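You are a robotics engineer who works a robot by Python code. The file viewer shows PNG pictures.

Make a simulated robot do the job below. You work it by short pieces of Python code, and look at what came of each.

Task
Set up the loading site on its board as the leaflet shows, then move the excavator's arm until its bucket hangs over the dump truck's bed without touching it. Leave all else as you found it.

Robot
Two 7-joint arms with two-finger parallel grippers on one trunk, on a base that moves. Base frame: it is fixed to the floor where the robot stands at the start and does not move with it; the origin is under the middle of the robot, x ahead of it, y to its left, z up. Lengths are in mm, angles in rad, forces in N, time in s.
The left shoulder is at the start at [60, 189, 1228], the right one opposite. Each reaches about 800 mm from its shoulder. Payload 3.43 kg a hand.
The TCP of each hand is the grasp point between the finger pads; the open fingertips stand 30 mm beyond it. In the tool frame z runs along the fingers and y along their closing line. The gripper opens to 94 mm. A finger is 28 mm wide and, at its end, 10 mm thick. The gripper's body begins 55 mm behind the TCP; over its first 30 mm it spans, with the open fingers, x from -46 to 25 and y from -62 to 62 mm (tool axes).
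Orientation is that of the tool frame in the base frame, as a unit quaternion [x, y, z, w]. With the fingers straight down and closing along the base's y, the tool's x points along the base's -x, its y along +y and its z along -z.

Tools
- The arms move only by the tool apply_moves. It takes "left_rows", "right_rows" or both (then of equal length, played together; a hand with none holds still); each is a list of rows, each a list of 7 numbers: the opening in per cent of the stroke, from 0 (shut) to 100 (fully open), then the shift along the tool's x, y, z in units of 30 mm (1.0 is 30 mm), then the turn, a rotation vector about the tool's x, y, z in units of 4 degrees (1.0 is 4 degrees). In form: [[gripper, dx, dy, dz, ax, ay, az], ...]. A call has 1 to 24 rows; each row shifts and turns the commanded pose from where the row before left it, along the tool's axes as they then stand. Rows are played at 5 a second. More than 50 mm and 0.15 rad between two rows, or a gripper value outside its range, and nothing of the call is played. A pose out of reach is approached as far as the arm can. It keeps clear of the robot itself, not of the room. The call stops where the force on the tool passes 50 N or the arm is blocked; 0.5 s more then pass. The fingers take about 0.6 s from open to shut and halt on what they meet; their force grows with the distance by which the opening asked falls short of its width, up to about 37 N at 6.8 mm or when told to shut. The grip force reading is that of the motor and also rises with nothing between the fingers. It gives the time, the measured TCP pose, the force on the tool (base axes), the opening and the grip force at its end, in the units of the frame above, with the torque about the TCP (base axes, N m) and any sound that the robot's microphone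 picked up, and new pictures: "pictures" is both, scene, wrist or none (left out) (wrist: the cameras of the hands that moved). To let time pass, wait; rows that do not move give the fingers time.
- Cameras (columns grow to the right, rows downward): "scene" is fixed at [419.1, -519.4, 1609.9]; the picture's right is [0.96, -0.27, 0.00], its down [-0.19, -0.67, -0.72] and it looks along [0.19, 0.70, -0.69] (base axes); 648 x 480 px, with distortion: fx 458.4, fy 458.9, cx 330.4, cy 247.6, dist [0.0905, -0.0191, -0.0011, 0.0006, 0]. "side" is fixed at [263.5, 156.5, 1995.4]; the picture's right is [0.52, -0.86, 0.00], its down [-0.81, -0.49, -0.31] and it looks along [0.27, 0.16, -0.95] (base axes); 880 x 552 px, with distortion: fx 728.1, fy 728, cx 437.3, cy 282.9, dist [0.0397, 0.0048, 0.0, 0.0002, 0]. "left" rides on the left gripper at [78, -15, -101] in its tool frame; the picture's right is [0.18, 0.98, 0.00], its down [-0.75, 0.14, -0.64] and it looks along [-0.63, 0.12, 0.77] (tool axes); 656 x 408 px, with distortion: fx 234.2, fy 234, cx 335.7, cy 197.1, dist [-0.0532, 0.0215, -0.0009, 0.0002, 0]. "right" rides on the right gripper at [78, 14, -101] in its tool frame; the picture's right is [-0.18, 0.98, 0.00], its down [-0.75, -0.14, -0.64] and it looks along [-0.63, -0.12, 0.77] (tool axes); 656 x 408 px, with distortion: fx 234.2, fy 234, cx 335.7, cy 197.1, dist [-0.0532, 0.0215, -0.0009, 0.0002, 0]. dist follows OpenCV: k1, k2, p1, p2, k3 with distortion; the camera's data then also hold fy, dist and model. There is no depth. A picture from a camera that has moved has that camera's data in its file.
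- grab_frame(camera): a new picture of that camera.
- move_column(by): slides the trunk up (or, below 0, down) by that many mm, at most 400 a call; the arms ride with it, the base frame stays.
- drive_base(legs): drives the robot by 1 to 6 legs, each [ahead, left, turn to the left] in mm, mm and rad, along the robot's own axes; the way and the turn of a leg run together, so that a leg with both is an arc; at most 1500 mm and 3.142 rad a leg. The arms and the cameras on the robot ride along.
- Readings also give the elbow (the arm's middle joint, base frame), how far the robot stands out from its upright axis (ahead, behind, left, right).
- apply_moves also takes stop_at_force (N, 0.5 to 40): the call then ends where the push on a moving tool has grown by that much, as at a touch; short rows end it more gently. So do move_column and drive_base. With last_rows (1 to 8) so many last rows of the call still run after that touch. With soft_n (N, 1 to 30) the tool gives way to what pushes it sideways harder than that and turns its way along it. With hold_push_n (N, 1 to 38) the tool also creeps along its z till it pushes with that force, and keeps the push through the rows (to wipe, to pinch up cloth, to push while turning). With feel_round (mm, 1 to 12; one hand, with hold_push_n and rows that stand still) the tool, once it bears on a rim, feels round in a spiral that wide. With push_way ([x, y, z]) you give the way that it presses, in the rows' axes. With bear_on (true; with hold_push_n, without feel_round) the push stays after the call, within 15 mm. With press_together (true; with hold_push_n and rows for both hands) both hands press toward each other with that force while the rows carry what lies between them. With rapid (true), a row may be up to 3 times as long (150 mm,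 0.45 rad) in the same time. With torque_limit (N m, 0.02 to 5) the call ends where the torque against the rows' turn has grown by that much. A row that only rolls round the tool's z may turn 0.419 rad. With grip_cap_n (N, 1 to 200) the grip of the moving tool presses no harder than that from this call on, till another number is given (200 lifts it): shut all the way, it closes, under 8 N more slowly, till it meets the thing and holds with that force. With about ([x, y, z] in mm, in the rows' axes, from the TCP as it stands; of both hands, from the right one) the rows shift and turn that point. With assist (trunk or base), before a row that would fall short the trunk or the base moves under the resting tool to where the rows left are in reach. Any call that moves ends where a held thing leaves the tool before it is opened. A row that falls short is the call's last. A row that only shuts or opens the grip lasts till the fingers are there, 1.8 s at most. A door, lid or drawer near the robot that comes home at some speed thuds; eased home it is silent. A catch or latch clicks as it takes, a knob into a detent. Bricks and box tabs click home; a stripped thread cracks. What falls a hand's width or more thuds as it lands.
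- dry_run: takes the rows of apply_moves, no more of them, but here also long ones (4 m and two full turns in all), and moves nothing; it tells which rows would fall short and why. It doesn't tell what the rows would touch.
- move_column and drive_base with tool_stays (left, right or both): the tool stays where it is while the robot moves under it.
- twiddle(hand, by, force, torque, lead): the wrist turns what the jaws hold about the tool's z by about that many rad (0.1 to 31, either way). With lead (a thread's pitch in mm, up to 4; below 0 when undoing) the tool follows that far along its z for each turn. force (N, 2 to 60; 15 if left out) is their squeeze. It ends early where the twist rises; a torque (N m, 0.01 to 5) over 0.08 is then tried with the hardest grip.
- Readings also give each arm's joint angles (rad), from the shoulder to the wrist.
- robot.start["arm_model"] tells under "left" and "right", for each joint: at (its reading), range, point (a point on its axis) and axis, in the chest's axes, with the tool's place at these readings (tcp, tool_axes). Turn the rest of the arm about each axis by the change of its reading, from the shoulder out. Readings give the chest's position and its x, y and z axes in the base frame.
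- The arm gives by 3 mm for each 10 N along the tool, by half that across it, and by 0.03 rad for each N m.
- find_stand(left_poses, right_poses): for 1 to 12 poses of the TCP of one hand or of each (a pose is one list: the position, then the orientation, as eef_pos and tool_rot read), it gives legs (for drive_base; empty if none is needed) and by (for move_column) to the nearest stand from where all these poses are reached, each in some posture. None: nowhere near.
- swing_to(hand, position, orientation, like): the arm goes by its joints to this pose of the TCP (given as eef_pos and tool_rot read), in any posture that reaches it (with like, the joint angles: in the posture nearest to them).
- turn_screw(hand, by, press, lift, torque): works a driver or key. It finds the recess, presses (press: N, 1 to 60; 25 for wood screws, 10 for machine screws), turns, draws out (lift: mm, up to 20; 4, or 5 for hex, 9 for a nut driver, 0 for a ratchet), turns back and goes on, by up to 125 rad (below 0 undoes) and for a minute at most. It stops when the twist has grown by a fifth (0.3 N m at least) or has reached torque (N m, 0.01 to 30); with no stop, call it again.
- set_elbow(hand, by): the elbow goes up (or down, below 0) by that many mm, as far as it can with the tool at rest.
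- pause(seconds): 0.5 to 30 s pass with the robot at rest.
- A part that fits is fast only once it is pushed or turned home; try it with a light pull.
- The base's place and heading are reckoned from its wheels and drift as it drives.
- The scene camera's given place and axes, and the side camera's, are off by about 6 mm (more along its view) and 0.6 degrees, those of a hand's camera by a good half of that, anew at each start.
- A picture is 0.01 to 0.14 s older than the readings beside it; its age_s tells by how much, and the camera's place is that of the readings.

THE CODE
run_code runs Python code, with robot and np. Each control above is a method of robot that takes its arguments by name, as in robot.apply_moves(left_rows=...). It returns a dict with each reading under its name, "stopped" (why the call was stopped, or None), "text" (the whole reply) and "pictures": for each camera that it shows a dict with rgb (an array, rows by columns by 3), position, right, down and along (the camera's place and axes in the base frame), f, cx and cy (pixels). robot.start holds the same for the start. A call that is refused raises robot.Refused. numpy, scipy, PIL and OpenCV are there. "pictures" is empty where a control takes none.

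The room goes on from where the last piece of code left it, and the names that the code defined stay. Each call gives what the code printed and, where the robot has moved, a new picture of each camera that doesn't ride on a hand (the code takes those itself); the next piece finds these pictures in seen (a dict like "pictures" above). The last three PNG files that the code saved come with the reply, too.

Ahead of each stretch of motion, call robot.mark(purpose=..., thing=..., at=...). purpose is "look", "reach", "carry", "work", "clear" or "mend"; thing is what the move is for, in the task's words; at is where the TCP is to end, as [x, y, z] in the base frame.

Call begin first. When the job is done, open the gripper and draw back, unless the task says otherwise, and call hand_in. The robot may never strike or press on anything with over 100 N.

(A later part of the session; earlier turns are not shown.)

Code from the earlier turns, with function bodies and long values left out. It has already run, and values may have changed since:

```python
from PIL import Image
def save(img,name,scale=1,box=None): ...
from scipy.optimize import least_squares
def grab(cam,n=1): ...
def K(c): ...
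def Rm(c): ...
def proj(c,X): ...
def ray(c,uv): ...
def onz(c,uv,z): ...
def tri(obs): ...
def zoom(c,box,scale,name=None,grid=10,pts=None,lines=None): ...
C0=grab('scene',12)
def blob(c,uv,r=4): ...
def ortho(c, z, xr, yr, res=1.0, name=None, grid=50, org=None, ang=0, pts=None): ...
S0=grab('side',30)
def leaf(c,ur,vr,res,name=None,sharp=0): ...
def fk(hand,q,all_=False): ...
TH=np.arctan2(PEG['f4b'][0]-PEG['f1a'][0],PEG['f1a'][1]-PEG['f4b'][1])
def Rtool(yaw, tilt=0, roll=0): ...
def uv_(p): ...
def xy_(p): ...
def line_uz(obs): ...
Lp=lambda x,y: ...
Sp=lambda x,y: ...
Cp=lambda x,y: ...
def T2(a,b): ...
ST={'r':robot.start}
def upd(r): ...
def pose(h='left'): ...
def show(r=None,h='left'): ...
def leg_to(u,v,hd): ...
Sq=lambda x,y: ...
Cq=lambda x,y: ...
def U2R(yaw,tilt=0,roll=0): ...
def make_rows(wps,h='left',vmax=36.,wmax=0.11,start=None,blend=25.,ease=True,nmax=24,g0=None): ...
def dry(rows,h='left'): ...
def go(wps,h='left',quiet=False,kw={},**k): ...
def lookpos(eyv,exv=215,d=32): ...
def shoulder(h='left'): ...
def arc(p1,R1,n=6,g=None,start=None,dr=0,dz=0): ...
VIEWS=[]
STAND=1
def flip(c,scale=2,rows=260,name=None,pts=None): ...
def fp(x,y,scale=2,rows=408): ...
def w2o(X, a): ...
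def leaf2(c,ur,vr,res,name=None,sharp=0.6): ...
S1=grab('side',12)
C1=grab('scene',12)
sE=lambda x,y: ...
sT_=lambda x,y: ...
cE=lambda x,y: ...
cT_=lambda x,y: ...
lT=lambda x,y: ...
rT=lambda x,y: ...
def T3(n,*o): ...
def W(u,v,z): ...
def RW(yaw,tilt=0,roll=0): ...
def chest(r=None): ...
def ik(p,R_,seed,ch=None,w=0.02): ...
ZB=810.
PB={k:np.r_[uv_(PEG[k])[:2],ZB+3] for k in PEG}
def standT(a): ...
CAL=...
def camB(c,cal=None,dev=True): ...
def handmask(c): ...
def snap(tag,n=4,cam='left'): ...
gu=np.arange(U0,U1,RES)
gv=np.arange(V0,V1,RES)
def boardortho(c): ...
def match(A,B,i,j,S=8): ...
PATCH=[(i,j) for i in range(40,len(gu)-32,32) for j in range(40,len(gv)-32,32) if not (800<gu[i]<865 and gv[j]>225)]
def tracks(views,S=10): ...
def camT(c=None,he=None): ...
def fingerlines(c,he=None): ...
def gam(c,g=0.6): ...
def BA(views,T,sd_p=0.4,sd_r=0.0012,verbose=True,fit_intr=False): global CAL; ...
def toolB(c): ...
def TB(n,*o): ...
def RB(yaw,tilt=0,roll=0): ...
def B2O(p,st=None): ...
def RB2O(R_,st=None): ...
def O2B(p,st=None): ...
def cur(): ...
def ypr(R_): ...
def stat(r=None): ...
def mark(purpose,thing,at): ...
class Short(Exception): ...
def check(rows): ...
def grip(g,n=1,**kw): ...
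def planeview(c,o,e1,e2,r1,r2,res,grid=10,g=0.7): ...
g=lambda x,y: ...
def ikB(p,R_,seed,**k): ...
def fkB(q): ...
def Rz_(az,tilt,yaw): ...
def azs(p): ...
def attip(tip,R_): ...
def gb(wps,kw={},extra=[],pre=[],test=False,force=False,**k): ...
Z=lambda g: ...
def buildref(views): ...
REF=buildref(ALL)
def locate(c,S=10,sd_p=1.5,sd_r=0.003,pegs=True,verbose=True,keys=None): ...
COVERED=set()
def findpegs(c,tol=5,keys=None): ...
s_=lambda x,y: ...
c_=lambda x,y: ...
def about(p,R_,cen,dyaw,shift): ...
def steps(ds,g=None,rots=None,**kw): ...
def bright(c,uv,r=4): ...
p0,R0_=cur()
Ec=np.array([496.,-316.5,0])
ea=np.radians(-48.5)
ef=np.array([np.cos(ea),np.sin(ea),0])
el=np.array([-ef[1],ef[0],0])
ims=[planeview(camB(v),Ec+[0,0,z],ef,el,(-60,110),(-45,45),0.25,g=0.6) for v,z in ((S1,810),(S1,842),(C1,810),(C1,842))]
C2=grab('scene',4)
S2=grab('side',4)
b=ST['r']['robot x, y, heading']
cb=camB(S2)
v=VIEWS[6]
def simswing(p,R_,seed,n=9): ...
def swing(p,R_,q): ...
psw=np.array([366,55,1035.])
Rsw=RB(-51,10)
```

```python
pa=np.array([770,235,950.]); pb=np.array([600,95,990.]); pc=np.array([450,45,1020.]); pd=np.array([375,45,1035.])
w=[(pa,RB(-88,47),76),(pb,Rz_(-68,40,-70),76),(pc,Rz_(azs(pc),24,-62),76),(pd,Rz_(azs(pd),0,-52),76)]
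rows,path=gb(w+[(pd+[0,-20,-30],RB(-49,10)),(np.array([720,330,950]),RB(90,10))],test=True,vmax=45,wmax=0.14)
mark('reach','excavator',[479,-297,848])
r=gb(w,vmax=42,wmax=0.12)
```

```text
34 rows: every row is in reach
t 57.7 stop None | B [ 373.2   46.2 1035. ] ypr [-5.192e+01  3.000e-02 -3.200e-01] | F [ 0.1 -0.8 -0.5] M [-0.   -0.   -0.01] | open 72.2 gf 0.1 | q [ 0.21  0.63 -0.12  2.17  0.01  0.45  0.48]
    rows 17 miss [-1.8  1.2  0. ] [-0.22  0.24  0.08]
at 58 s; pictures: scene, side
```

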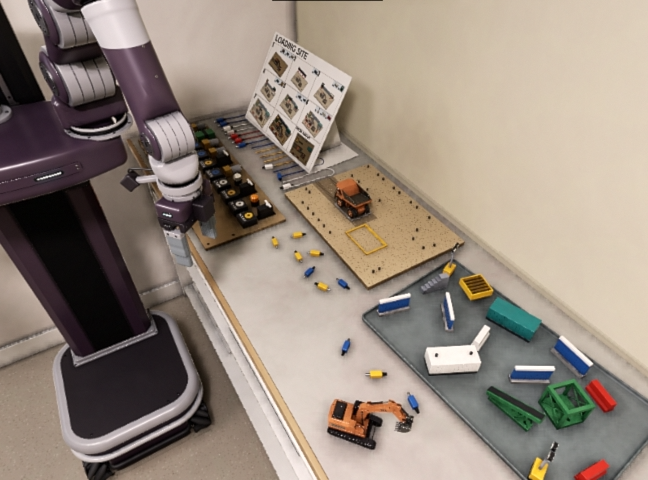

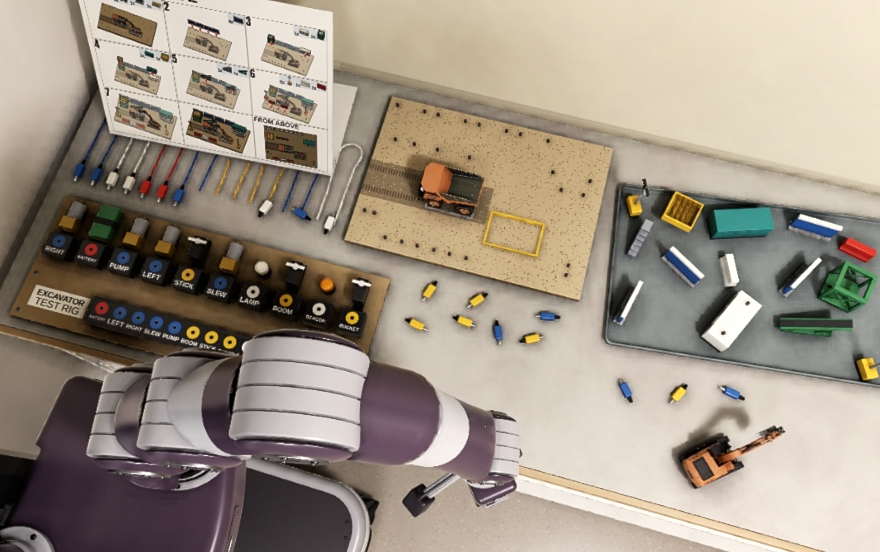

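```python
def baseB():
    b=ST['r']['robot x, y, heading']; return np.r_[O2B([b[0],b[1],0])[:2],np.degrees(b[2]-TH-CAL['st'][STAND][5])]
def drive(u,v,hd=-90.,**kw):
    global STAND
    b=baseB(); th=np.radians(hd-b[2]); d=np.array([u,v])-b[:2]; a=-(np.radians(b[2])+th/2)
    d=np.array([np.cos(a)*d[0]-np.sin(a)*d[1],np.sin(a)*d[0]+np.cos(a)*d[1]])/np.sinc(th/2/np.pi)
    r=upd(robot.drive_base(legs=[[float(d[0]),float(d[1]),float(th)]],**kw))
    CAL['st'][STAND+1]=CAL['st'][STAND].copy(); STAND+=1
    stat(r); print('base',baseB().round(1),'shoulder',O2B(shoulder()).round(1),'stand',STAND); return r
print(baseB())
mark('reach','excavator',[479,-297,848])
r=drive(197,160)
r=upd(robot.move_column(by=-80)); stat()
c=snap('exc pre'); flip(c,2.2,260,'a.png')
S2=grab('side',4); S2['fixed']='side'; zoom(gam(S2),(300,330,700,552),3.3,'b.png',grid=20);
```

```text
[126.84479429 457.37405933 -91.69248313]
t 59.7 stop None | B [ 455.7 -253.3 1035.1] ypr [-50.34  -0.21  -0.15] | F [ 0.2 -0.7  0.9] M [ 0.04 -0.    0.04] | open 72.2 gf 0.0 | q [ 0.21  0.62 -0.12  2.18  0.01  0.44  0.48]
base [194.  153.1 -89.8] shoulder [ 383.9   87.9 1220.6] stand 2
t 61.2 stop None | B [ 454.9 -252.1  955.4] ypr [-50.42   0.08  -0.2 ] | F [ 0.8 -0.4  0.2] M [-0.03 -0.    0.06] | open 72.2 gf 0.1 | q [ 0.2   0.63 -0.12  2.17  0.01  0.45  0.48]
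at 61 s; pictures: scene, side, a.png, b.png
```

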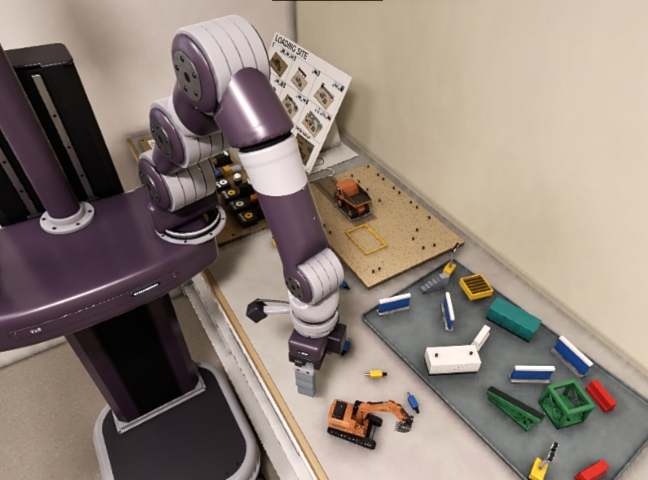

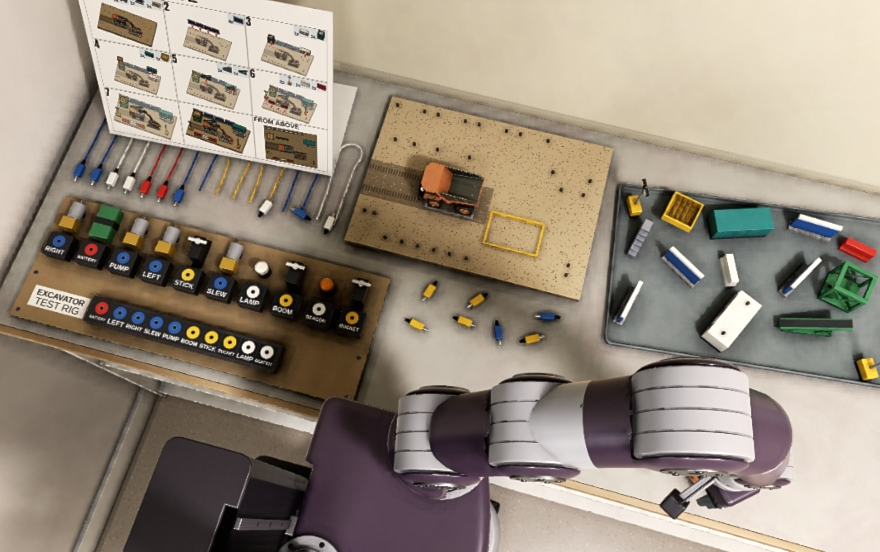

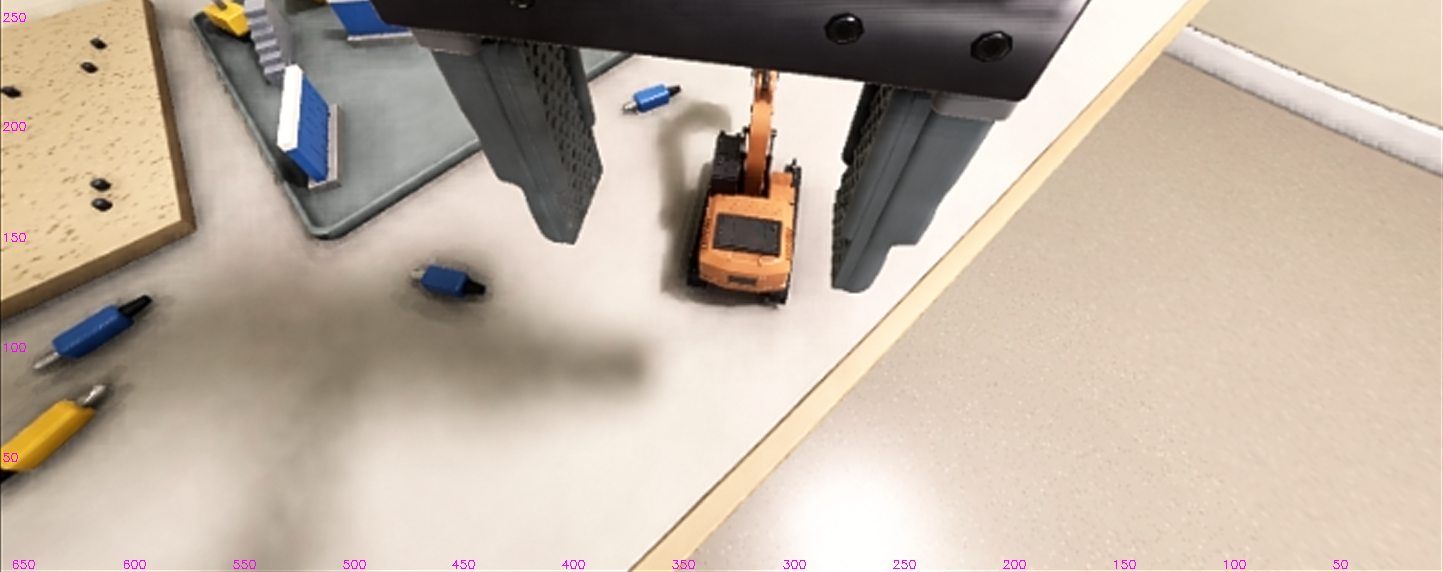

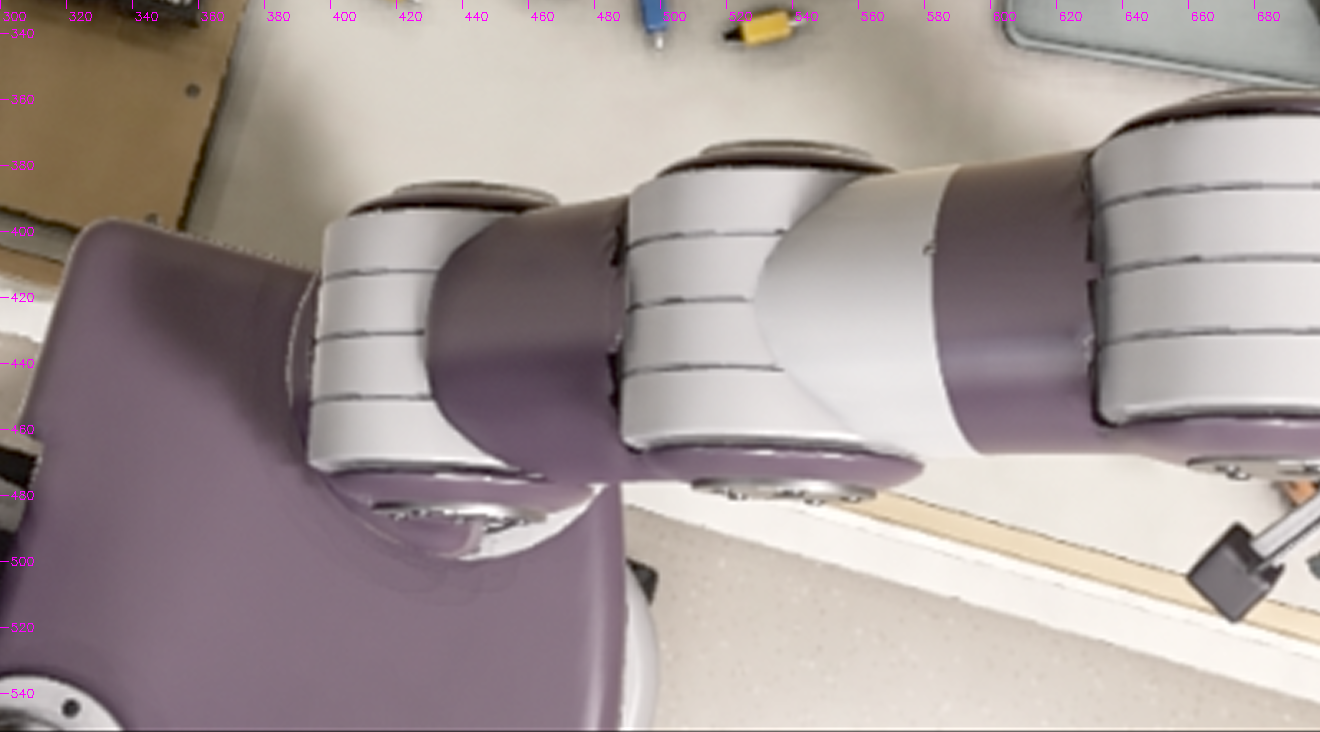

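```python
def restand(c,S=26):
    """move the view's planar offset into the stand"""
    CAL['dv'].pop(c['id'],None)
    for it,S_ in enumerate((S,6)):
        o=boardortho(c); X=[];uv=[]
        for i,j in PATCH:
            if o['mmpx'][i,j]>2.8: continue
            m=match(REF,o,i,j,S_)
            if m and m[1]>0.5: x=np.array([gu[i],gv[j],ZB]); X.append(x); uv.append(proj(o['cb'],x+np.r_[m[0],0]))
        for k,p in findpegs(c,9 if it==0 else 3,[k for k in PB if k not in COVERED]).items(): X.append(PB[k]); uv.append(p)
        X=np.array(X);uv=np.array(uv); a0=CAL['st'][c['stand']].copy()
        if len(X)<4: print('restand: too few'); return
        def f(d):
            a=a0.copy(); a[[0,1,5]]+=d; CAL['st'][c['stand']]=a; return np.r_[(proj(camB(c),X)-uv).ravel(),d/[30,30,0.03]]
        s=least_squares(f,np.zeros(3),loss='soft_l1',f_scale=0.7,x_scale=[1,1,.003]); s=least_squares(f,s.x,loss='cauchy',f_scale=0.7,x_scale=[1,1,.003]); e=np.linalg.norm(f(s.x)[:-3].reshape(-1,2),axis=1)
        print('restand',len(X),'inl',(e<1).sum(),'shift',s.x[:2].round(1),np.degrees(s.x[2]).round(2))
    print('base',baseB().round(1),'shoulder',O2B(shoulder()).round(1))
restand(c); locate(c)
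ims=[planeview(camB(v),Ec+[0,0,z],ef,el,(-60,60),(-45,45),0.18,g=0.6) for v,z in ((c,814),(c,843),(S1,814),(S1,843))]
Image.fromarray(np.vstack([np.hstack(ims[:2]),np.hstack(ims[2:])])).save('b.png')
```

```text
restand 24 inl 23 shift [-0.3 -3.1] -0.2
restand 36 inl 36 shift [ 0. -0.] -0.01
base [194.3 153.8 -89.6] shoulder [ 384.3   94.6 1141.6]
locate exc pre patches 24 pegs 4 med 0.07 inl 28 dev [ 0.15 -0.61  0.76] [0.02 0.09 0.05] -> tool [ 456.79 -251.03  956.01] [-50.16   0.    -0.25]
at 61 s; pictures: b.png
```

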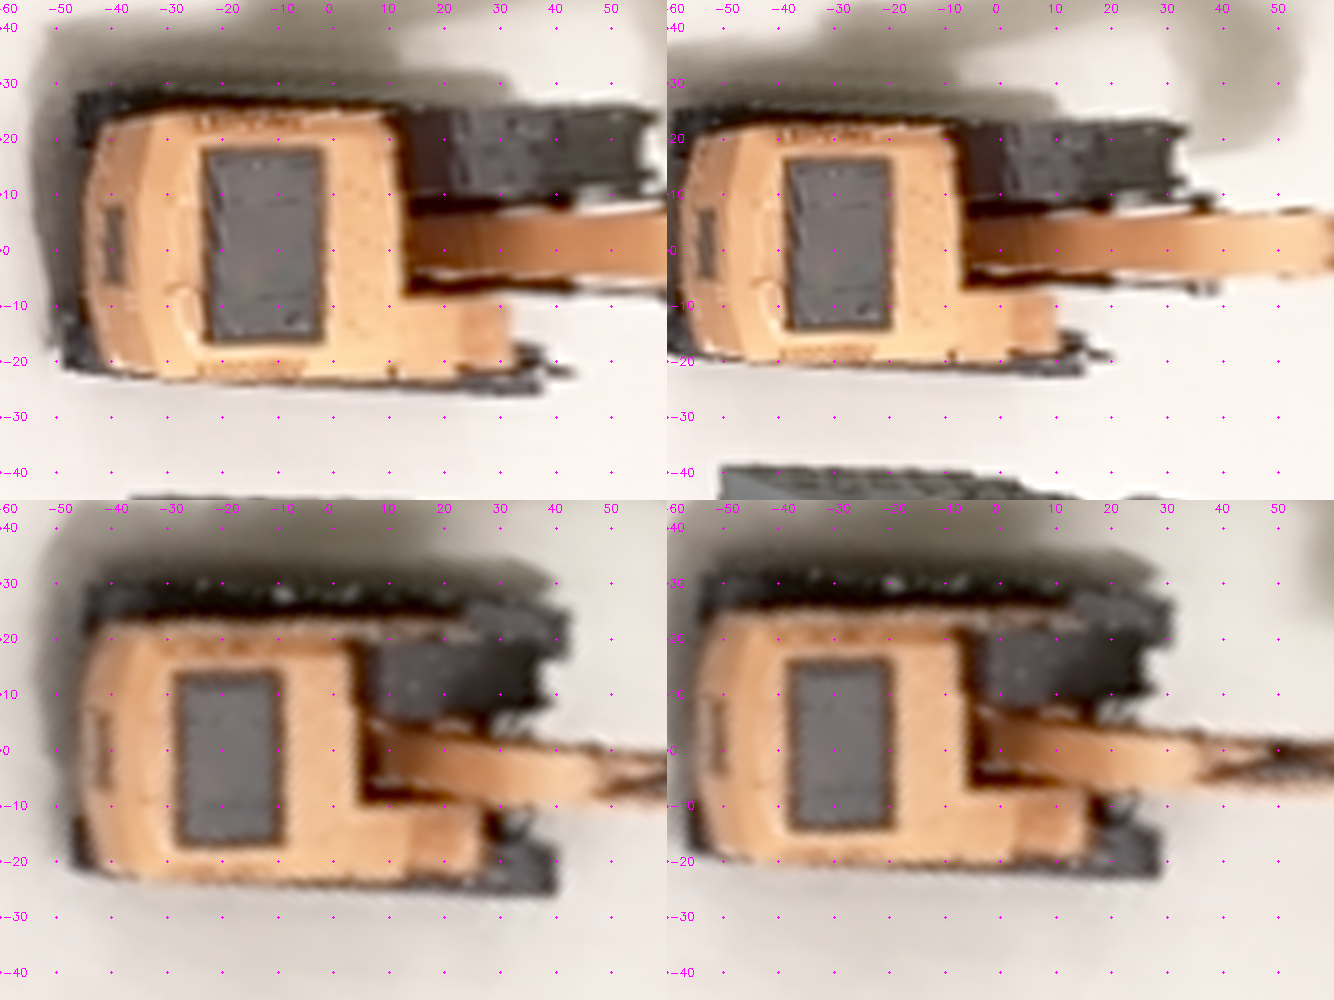

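```python
Rg=RB(-48.5,10); tip=Ec-21*ef+1.2*el+[0,0,820]; pg=attip(tip,Rg)
mark('reach','excavator',pg)
r=gb([(pg-Rg.apply([0,0,48]),Rg,74),(pg,Rg,70)],vmax=22,blend=12)
c=snap('exc at'); locate(c)
r=grip(0,grip_cap_n=25)
c=snap('exc held'); locate(c); flip(c,2.2,260,'a.png')
C2=grab('scene',6); C2['fixed']='scene'; zoom(gam(C2),(300,350,425,460),7,'b.png',grid=10);
```

```text
t 63.2 stop None | B [ 480.3 -295.5  850.1] ypr [-48.58   9.83   0.09] | F [-0.6 -0.6 -0.6] M [ 0.02  0.06 -0.  ] | open 66.0 gf 0.1 | q [ 0.2   0.87  0.09  1.94 -0.73  0.13  1.24]
    rows 7 miss [0.7 0.6 0.6] [ 0.19  0.04 -0.07]
locate: too few 0
t 64.6 stop None | B [ 481.1 -295.6  850.3] ypr [-4.846e+01  1.000e+01  4.000e-02] | F [-0.2 -0.7 -1.4] M [ 0.    0.05 -0.02] | open 43.2 gf 21.6 | q [ 0.2   0.86  0.11  1.93 -0.76  0.13  1.27]
locate: too few 0
at 65 s; pictures: scene, side, a.png, b.png
```

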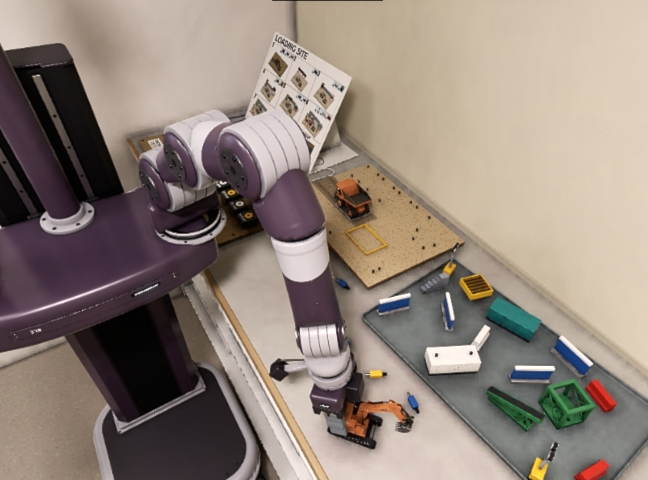

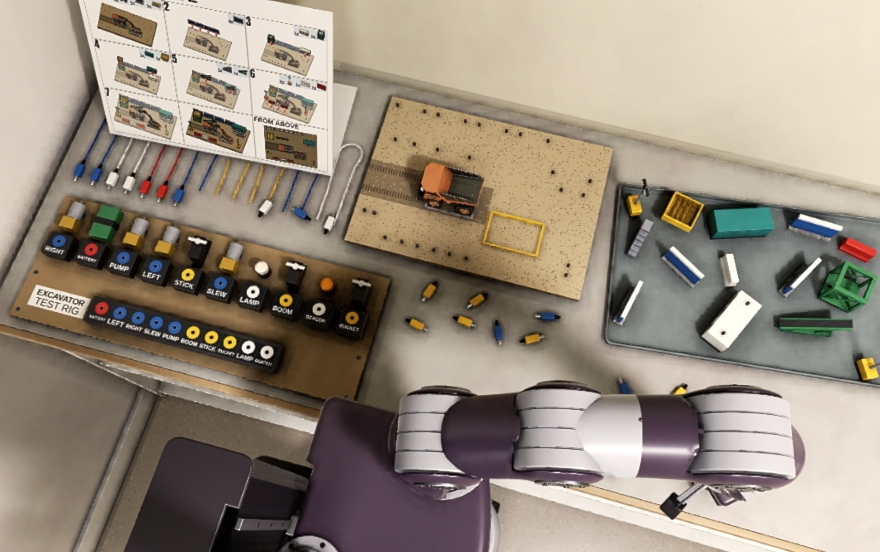

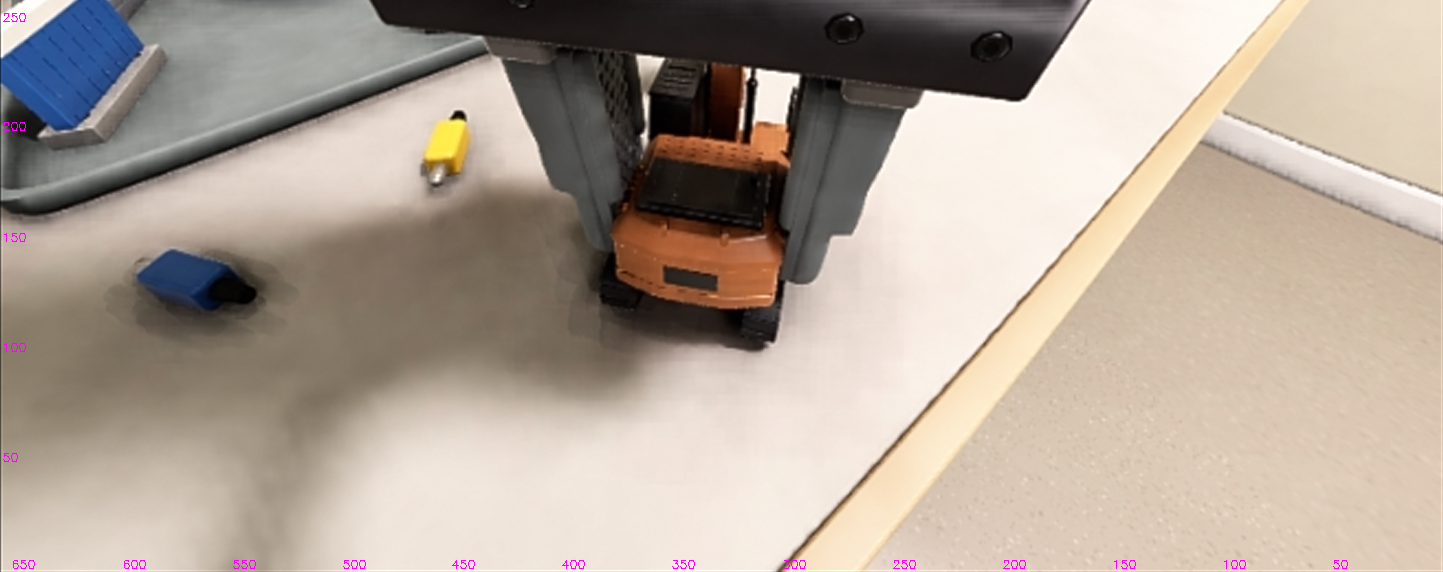

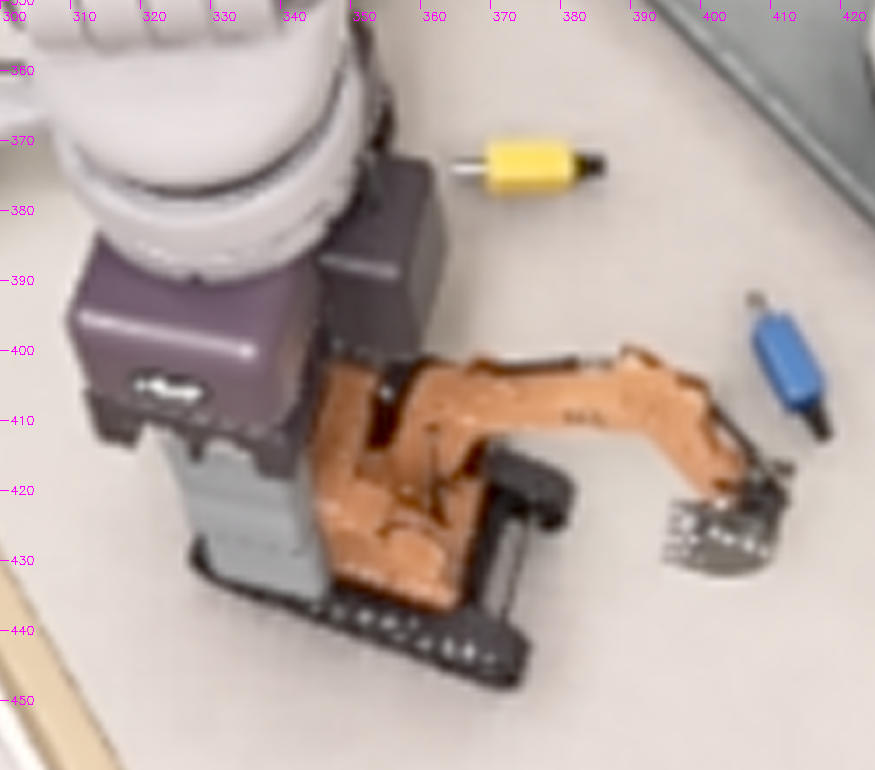

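```python
p0,R0_=cur()
Rp=RB(92.3,10); pp=np.array([792.3+24.2*np.sin(np.radians(2.3)),74.4-24.2,862.5])
mark('carry','excavator',pp)
w=[(p0+[0,0,40],R0_),(np.array([530,-220,908]),RB(-15,10)),(np.array([660,-60,908]),RB(60,10)),(np.array([778,42,900]),Rp),(pp+[0,0,20],Rp)]
r=gb(w,vmax=34,wmax=0.13,blend=16)
c=snap('exc hover'); locate(c); flip(c,2.2,260,'a.png')
S2=grab('side',8); C2=grab('scene',8); S2['fixed']='side'; C2['fixed']='scene'
Image.fromarray(np.hstack([zoom(S2,(440,170,560,280),6,grid=10),zoom(C2,(310,150,420,260),6,grid=10)])).save('b.png')
```

```text
t 70.1 stop None | B [791.1  50.5 879.7] ypr [9.222e+01 9.710e+00 8.000e-02] | F [ 0.3 -0.7 -0.9] M [-0.05 -0.02  0.02] | open 43.2 gf 21.6 | q [ 1.37  0.81  0.19  1.69 -0.34  0.52  2.1 ]
    rows 22 miss [-2.2  0.3 -2.8] [-0.29  0.07 -0.07]
locate exc hover patches 101 pegs 6 med 0.15 inl 98 dev [ 2.31 -0.51 -0.26] [0.09 0.   0.  ] -> tool [793.37  50.11 879.56] [9.222e+01 9.800e+00 8.000e-02]
at 70 s; pictures: scene, side, a.png, b.png
```

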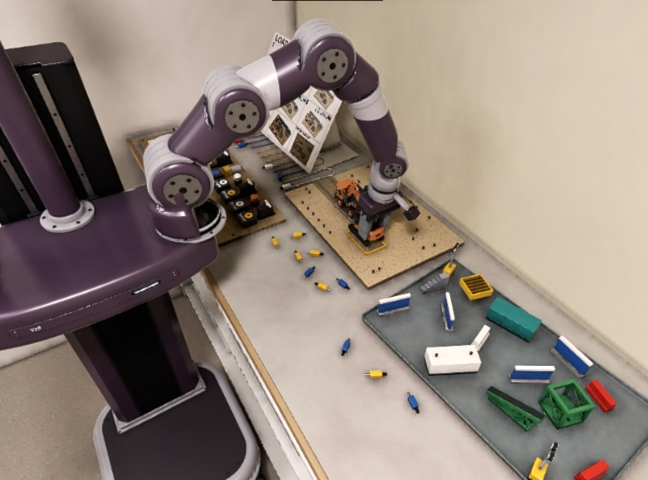

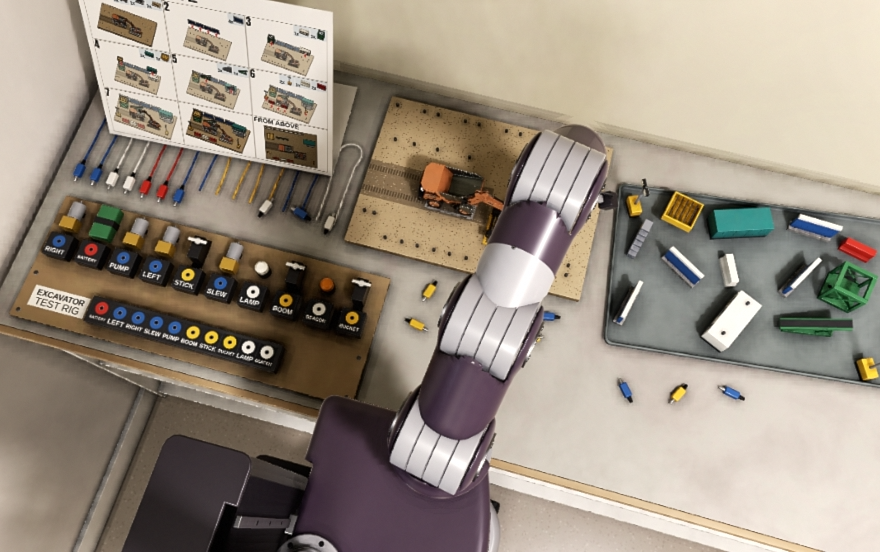

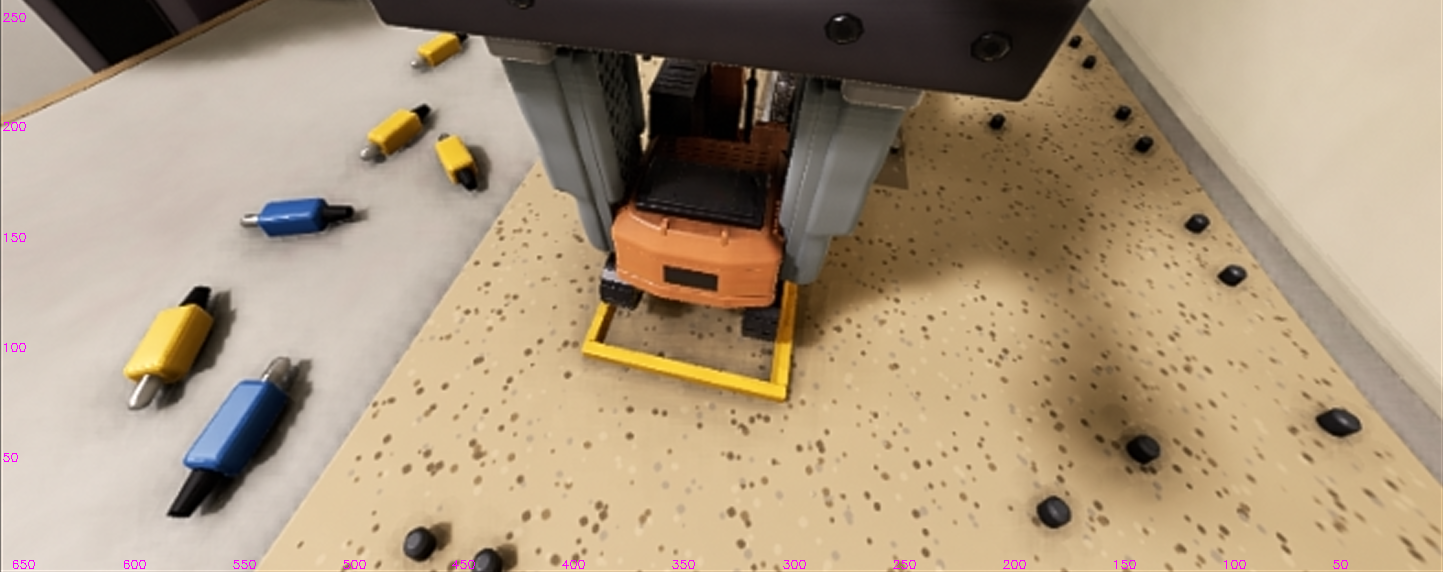

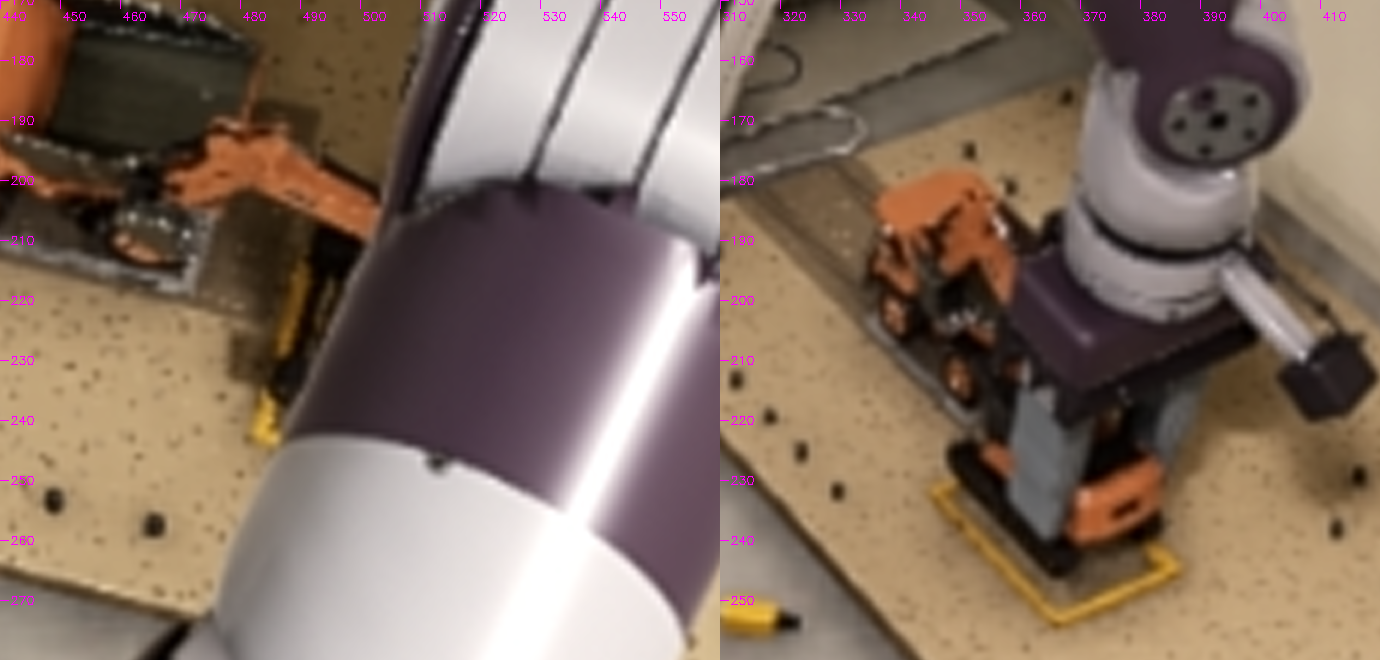

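```python
ims=[planeview(camB(v),[792.3,74.4,z],[0,-1,0],[1,0,0],(-60,60),(-40,40),0.17,g=0.55,grid=5) for v,z in ((c,813),(c,835),(VIEWS[6],813),(C2,835))]
Image.fromarray(np.vstack([np.hstack(ims[:2]),np.hstack(ims[2:])])).save('b.png')
```

```text
at 70 s; pictures: b.png
```

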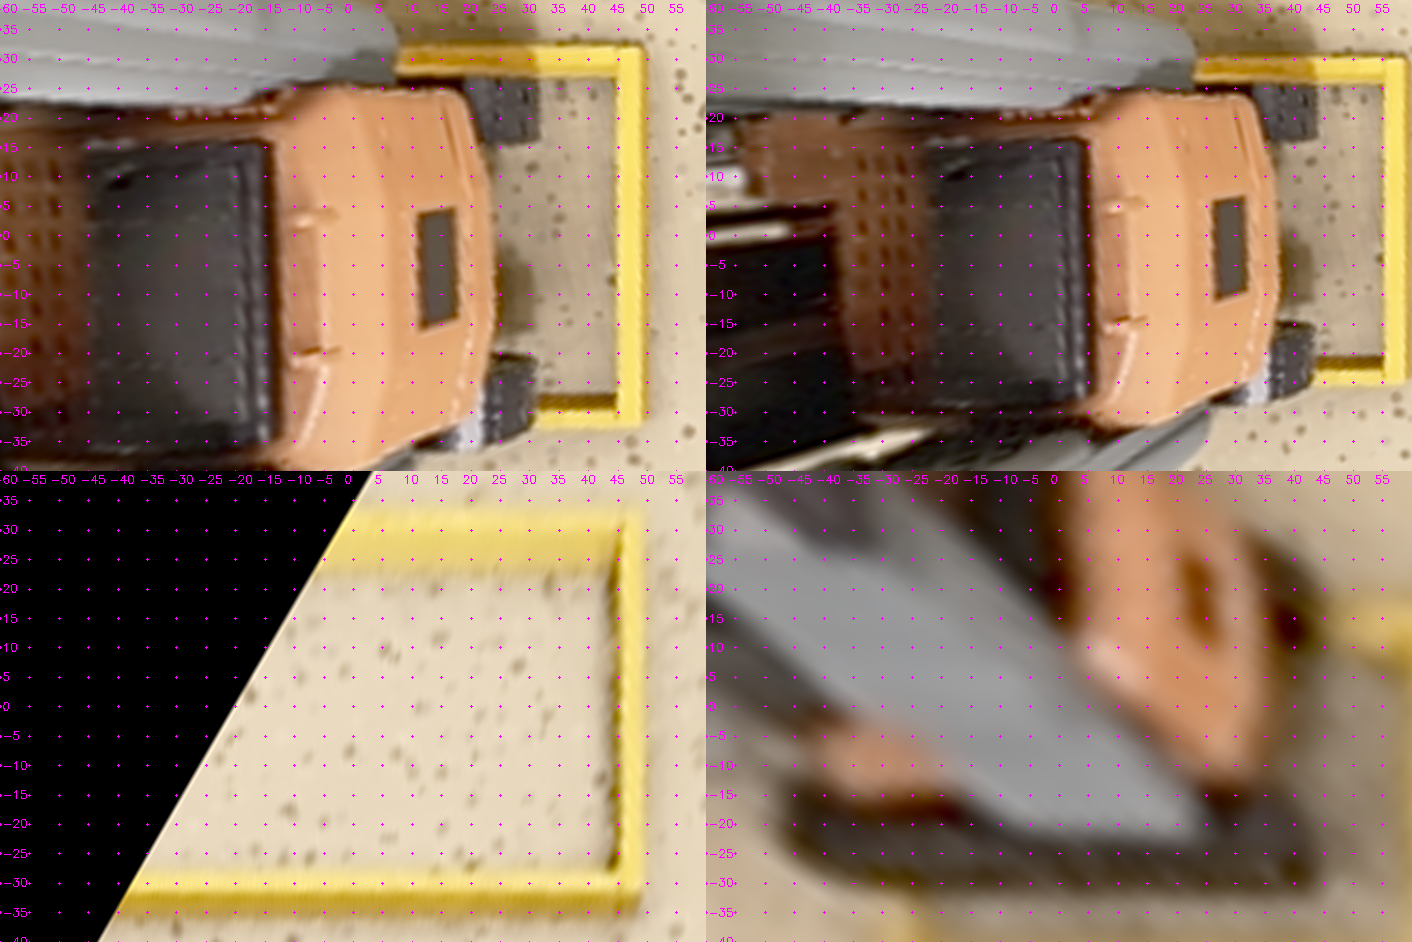

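```python
p0,R0_=cur()
mark('carry','excavator',p0+[-0.6,-0.3,-17])
r=gb([(p0+[-0.6,-0.3,-6],R0_),(p0+[-0.6,-0.3,-20],R0_)],vmax=3.5,blend=2,kw=dict(stop_at_force=3))
c=snap('exc down'); locate(c)
C2=grab('scene',8); C2['fixed']='scene'
ims=[planeview(camB(v),[792.3,74.4,z],[0,-1,0],[1,0,0],(-60,60),(-40,40),0.17,g=0.55,grid=5) for v,z in ((c,814),(C2,814))]
Image.fromarray(np.hstack(ims)).save('b.png')
```

```text
t 72.0 stop stopped in row 7 (left hand): the force on the tool changed by as much as was asked; the commanded pose now lies on the row's line, as far along as the tool got | B [790.1  48.8 866.5] ypr [9.218e+01 9.700e+00 3.000e-02] | F [ 0.5 -0.8 -1.1] M [-0.08 -0.03 -0.04] | open 43.2 gf 21.3 | q [ 1.37  0.83  0.2   1.68 -0.35  0.49  2.12]
    ["stopped in row 7 (left hand): the force on the tool changed by as much as was asked; the commanded pose now lies on the row's line, as far along as the tool got"]
    rows 7 miss [-2.7 -1.   6.9] [-0.09 -0.05 -0.05]
locate exc down patches 96 pegs 7 med 0.16 inl 91 dev [ 1.86  0.5  -0.74] [0.05 0.02 0.01] -> tool [791.9   49.41 865.8 ] [9.219e+01 9.750e+00 5.000e-02]
at 72 s; pictures: scene, side, b.png
```

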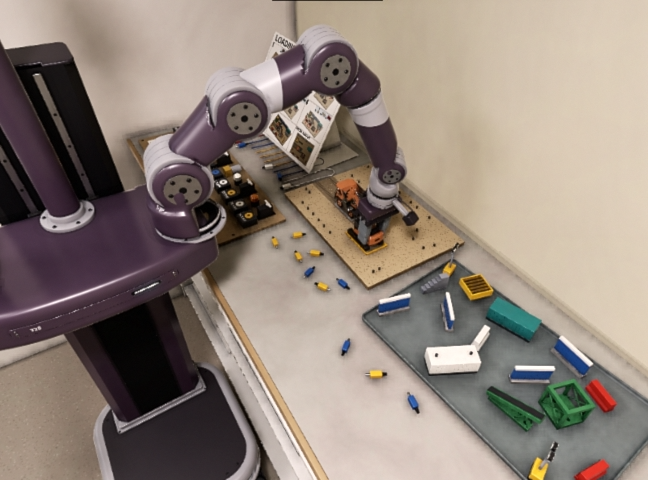

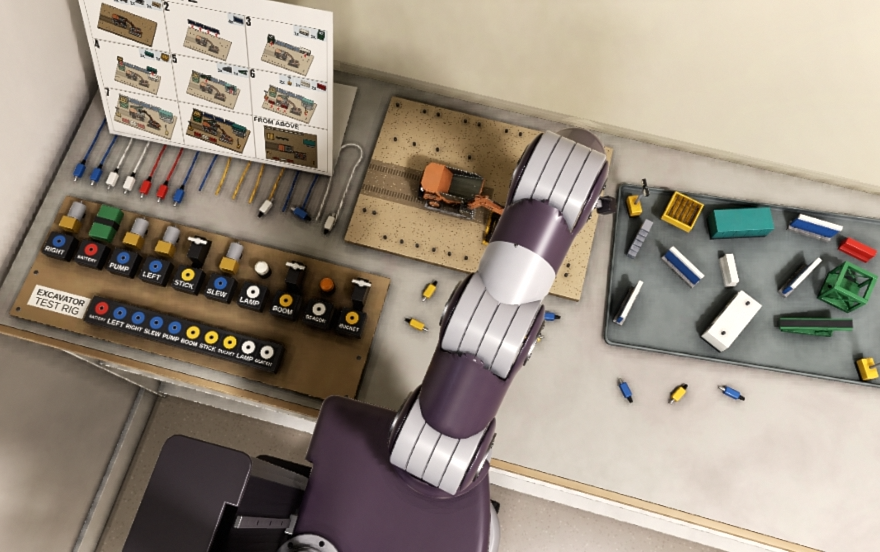

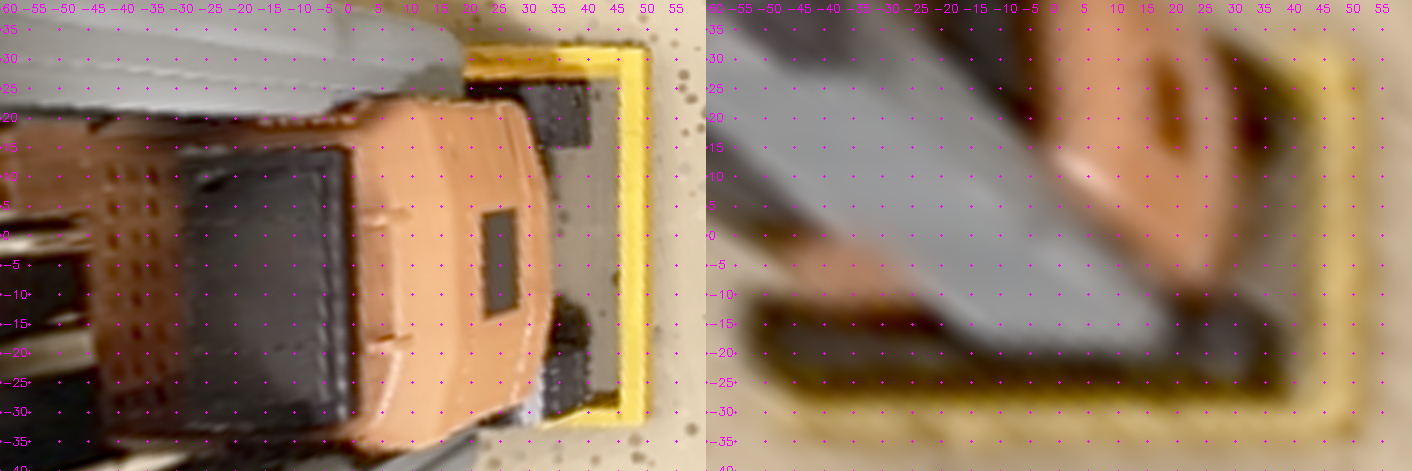

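```python
vh=[v for v in VIEWS if v['tag']=='exc hover'][0]; vp=[v for v in VIEWS if v['tag']=='exc pre'][0]; vt=[v for v in VIEWS if v['tag']=='truck hover'][0]
ims=[planeview(camB(v),[0,0,798],[0,-1,0],[1,0,0],(-160,60),(385,440),0.17,g=0.9,grid=10) for v in (VIEWS[5],VIEWS[6],vh)]
Image.fromarray(np.vstack(ims)).save('a.png')
ims=[planeview(camB(v),[0,0,804],[0,-1,0],[1,0,0],(-80,60),(585,690),0.2,g=0.9,grid=10) for v in (VIEWS[4],VIEWS[5],VIEWS[6],vh)]
Image.fromarray(np.vstack([np.hstack(ims[:2]),np.hstack(ims[2:])])).save('b.png')
print([camB(v)['position'].round() for v in (VIEWS[4],VIEWS[5],VIEWS[6],vh)])
```

```text
[array([ 602.,  347., 1014.]), array([ 550.,  203., 1028.]), array([ 479.,   85., 1028.]), array([811., -44., 969.])]
at 72 s; pictures: a.png, b.png
```

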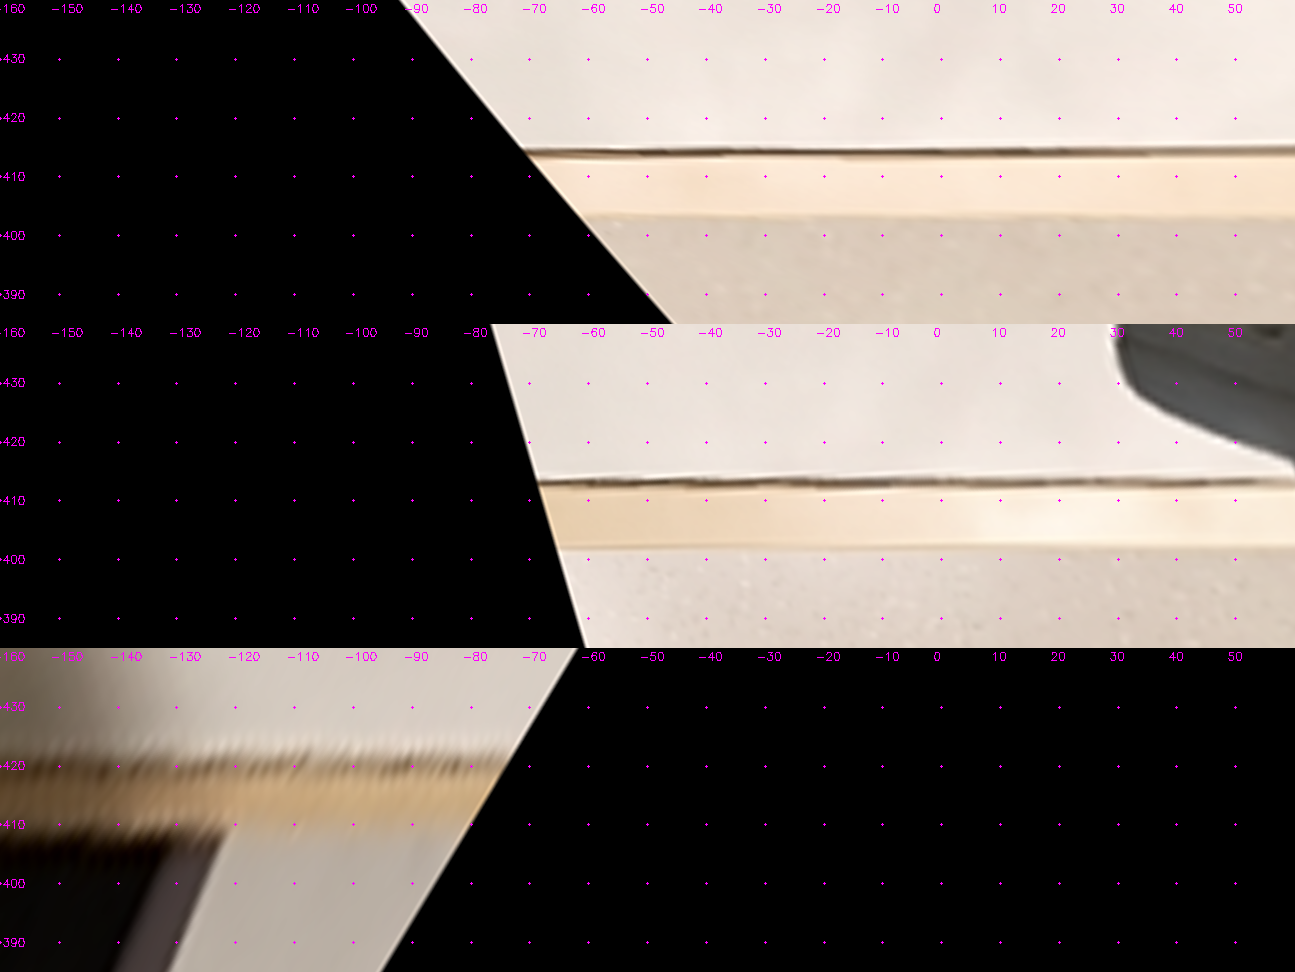

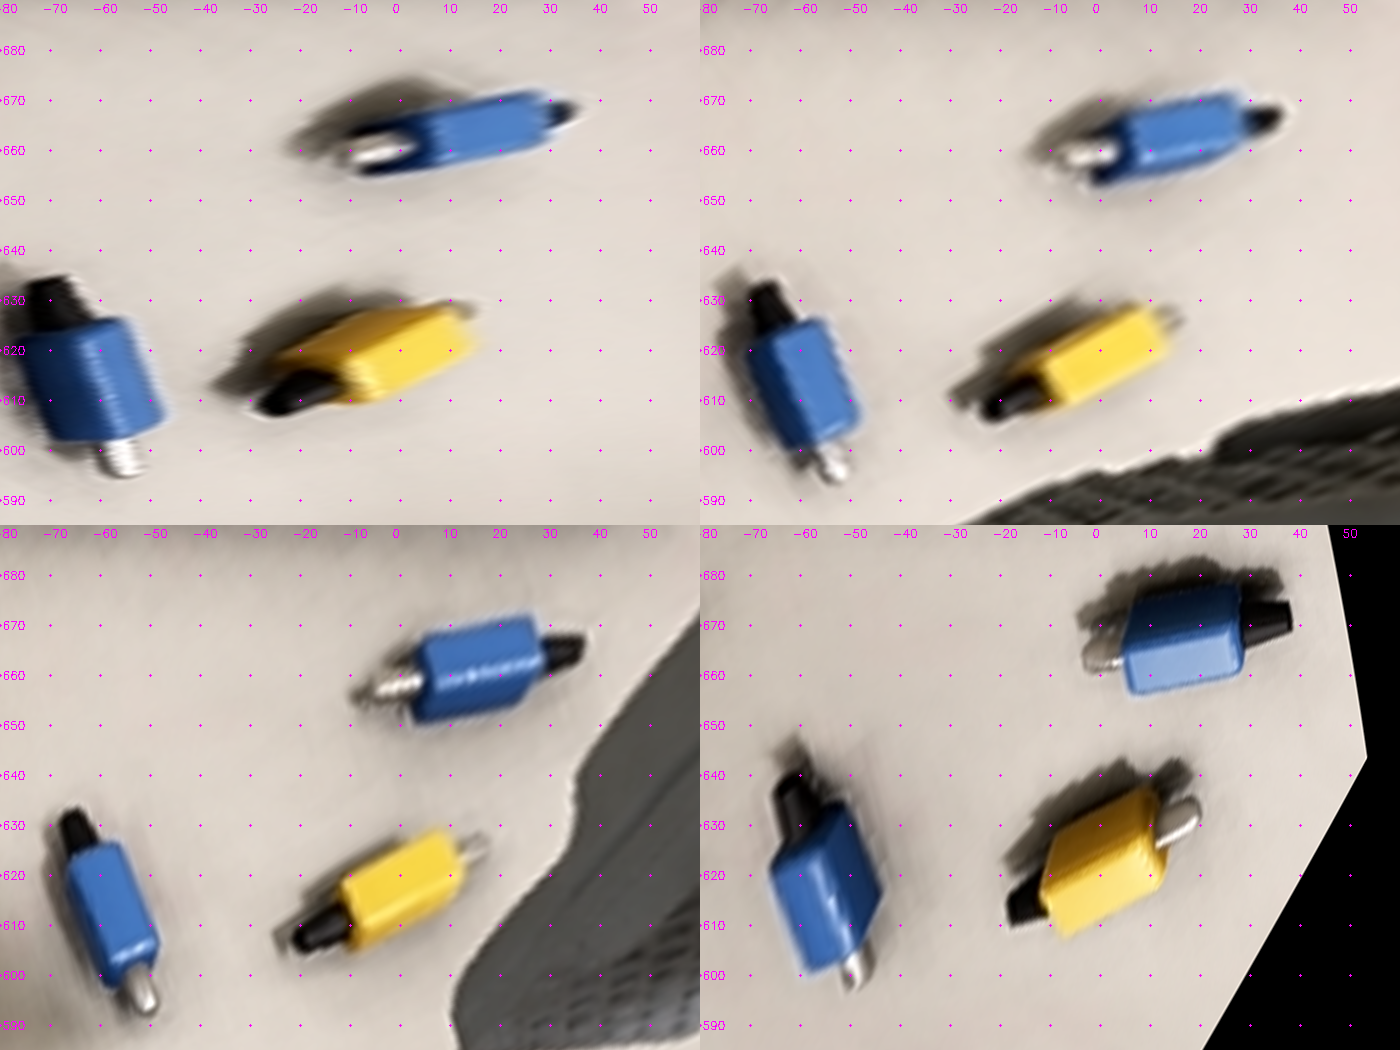

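```python
ZT=795.
p0,R0_=cur()
FA=np.array([716.5,-142.5,0]); Rg=RB(-14.6,0)
pre=np.array([690,-136,915.])
mark('clear','excavator',p0+R0_.apply([0,0,-50]))
w=[(p0+R0_.apply([0,0,-45]),R0_,70),(np.array([775,-15,935]),RB(65,6),62),(np.array([715,-105,930]),RB(5,0),50),(pre,Rg,45)]
r=steps([[0,0,-0.8],[0,0,0]],g=[0,70])
mark('reach','fence panel',[716,-142,858])
r=gb(w,vmax=34,wmax=0.13,blend=16)
c=snap('fA pre'); locate(c); flip(c,2.2,260,'a.png')
```

```text
t 73.0 stop None | B [789.4  48.7 865.3] ypr [92.21  9.85  0.12] | F [0.2 0.5 0.4] M [ 0.03 -0.02  0.02] | open 66.0 gf 0.1 | q [ 1.37  0.84  0.21  1.67 -0.35  0.49  2.12]
t 77.7 stop None | B [ 692.2 -132.8  914.3] ypr [-14.24  -0.     0.27] | F [ 0.4 -0.3 -0.3] M [ 0.03  0.02 -0.01] | open 42.2 gf 0.0 | q [ 0.93  0.64  0.21  1.85 -0.01  0.44  0.4 ]
    rows 17 miss [ 2.2  3.2 -0.7] [ 0.27 -0.06  0.36]
locate fA pre patches 51 pegs 9 med 0.1 inl 58 dev [ 0.96 -0.57 -0.28] [ 0.02  0.07 -0.08] -> tool [ 693.05 -133.46  913.96] [-14.32  -0.08   0.27]
at 78 s; pictures: scene, side, a.png
```

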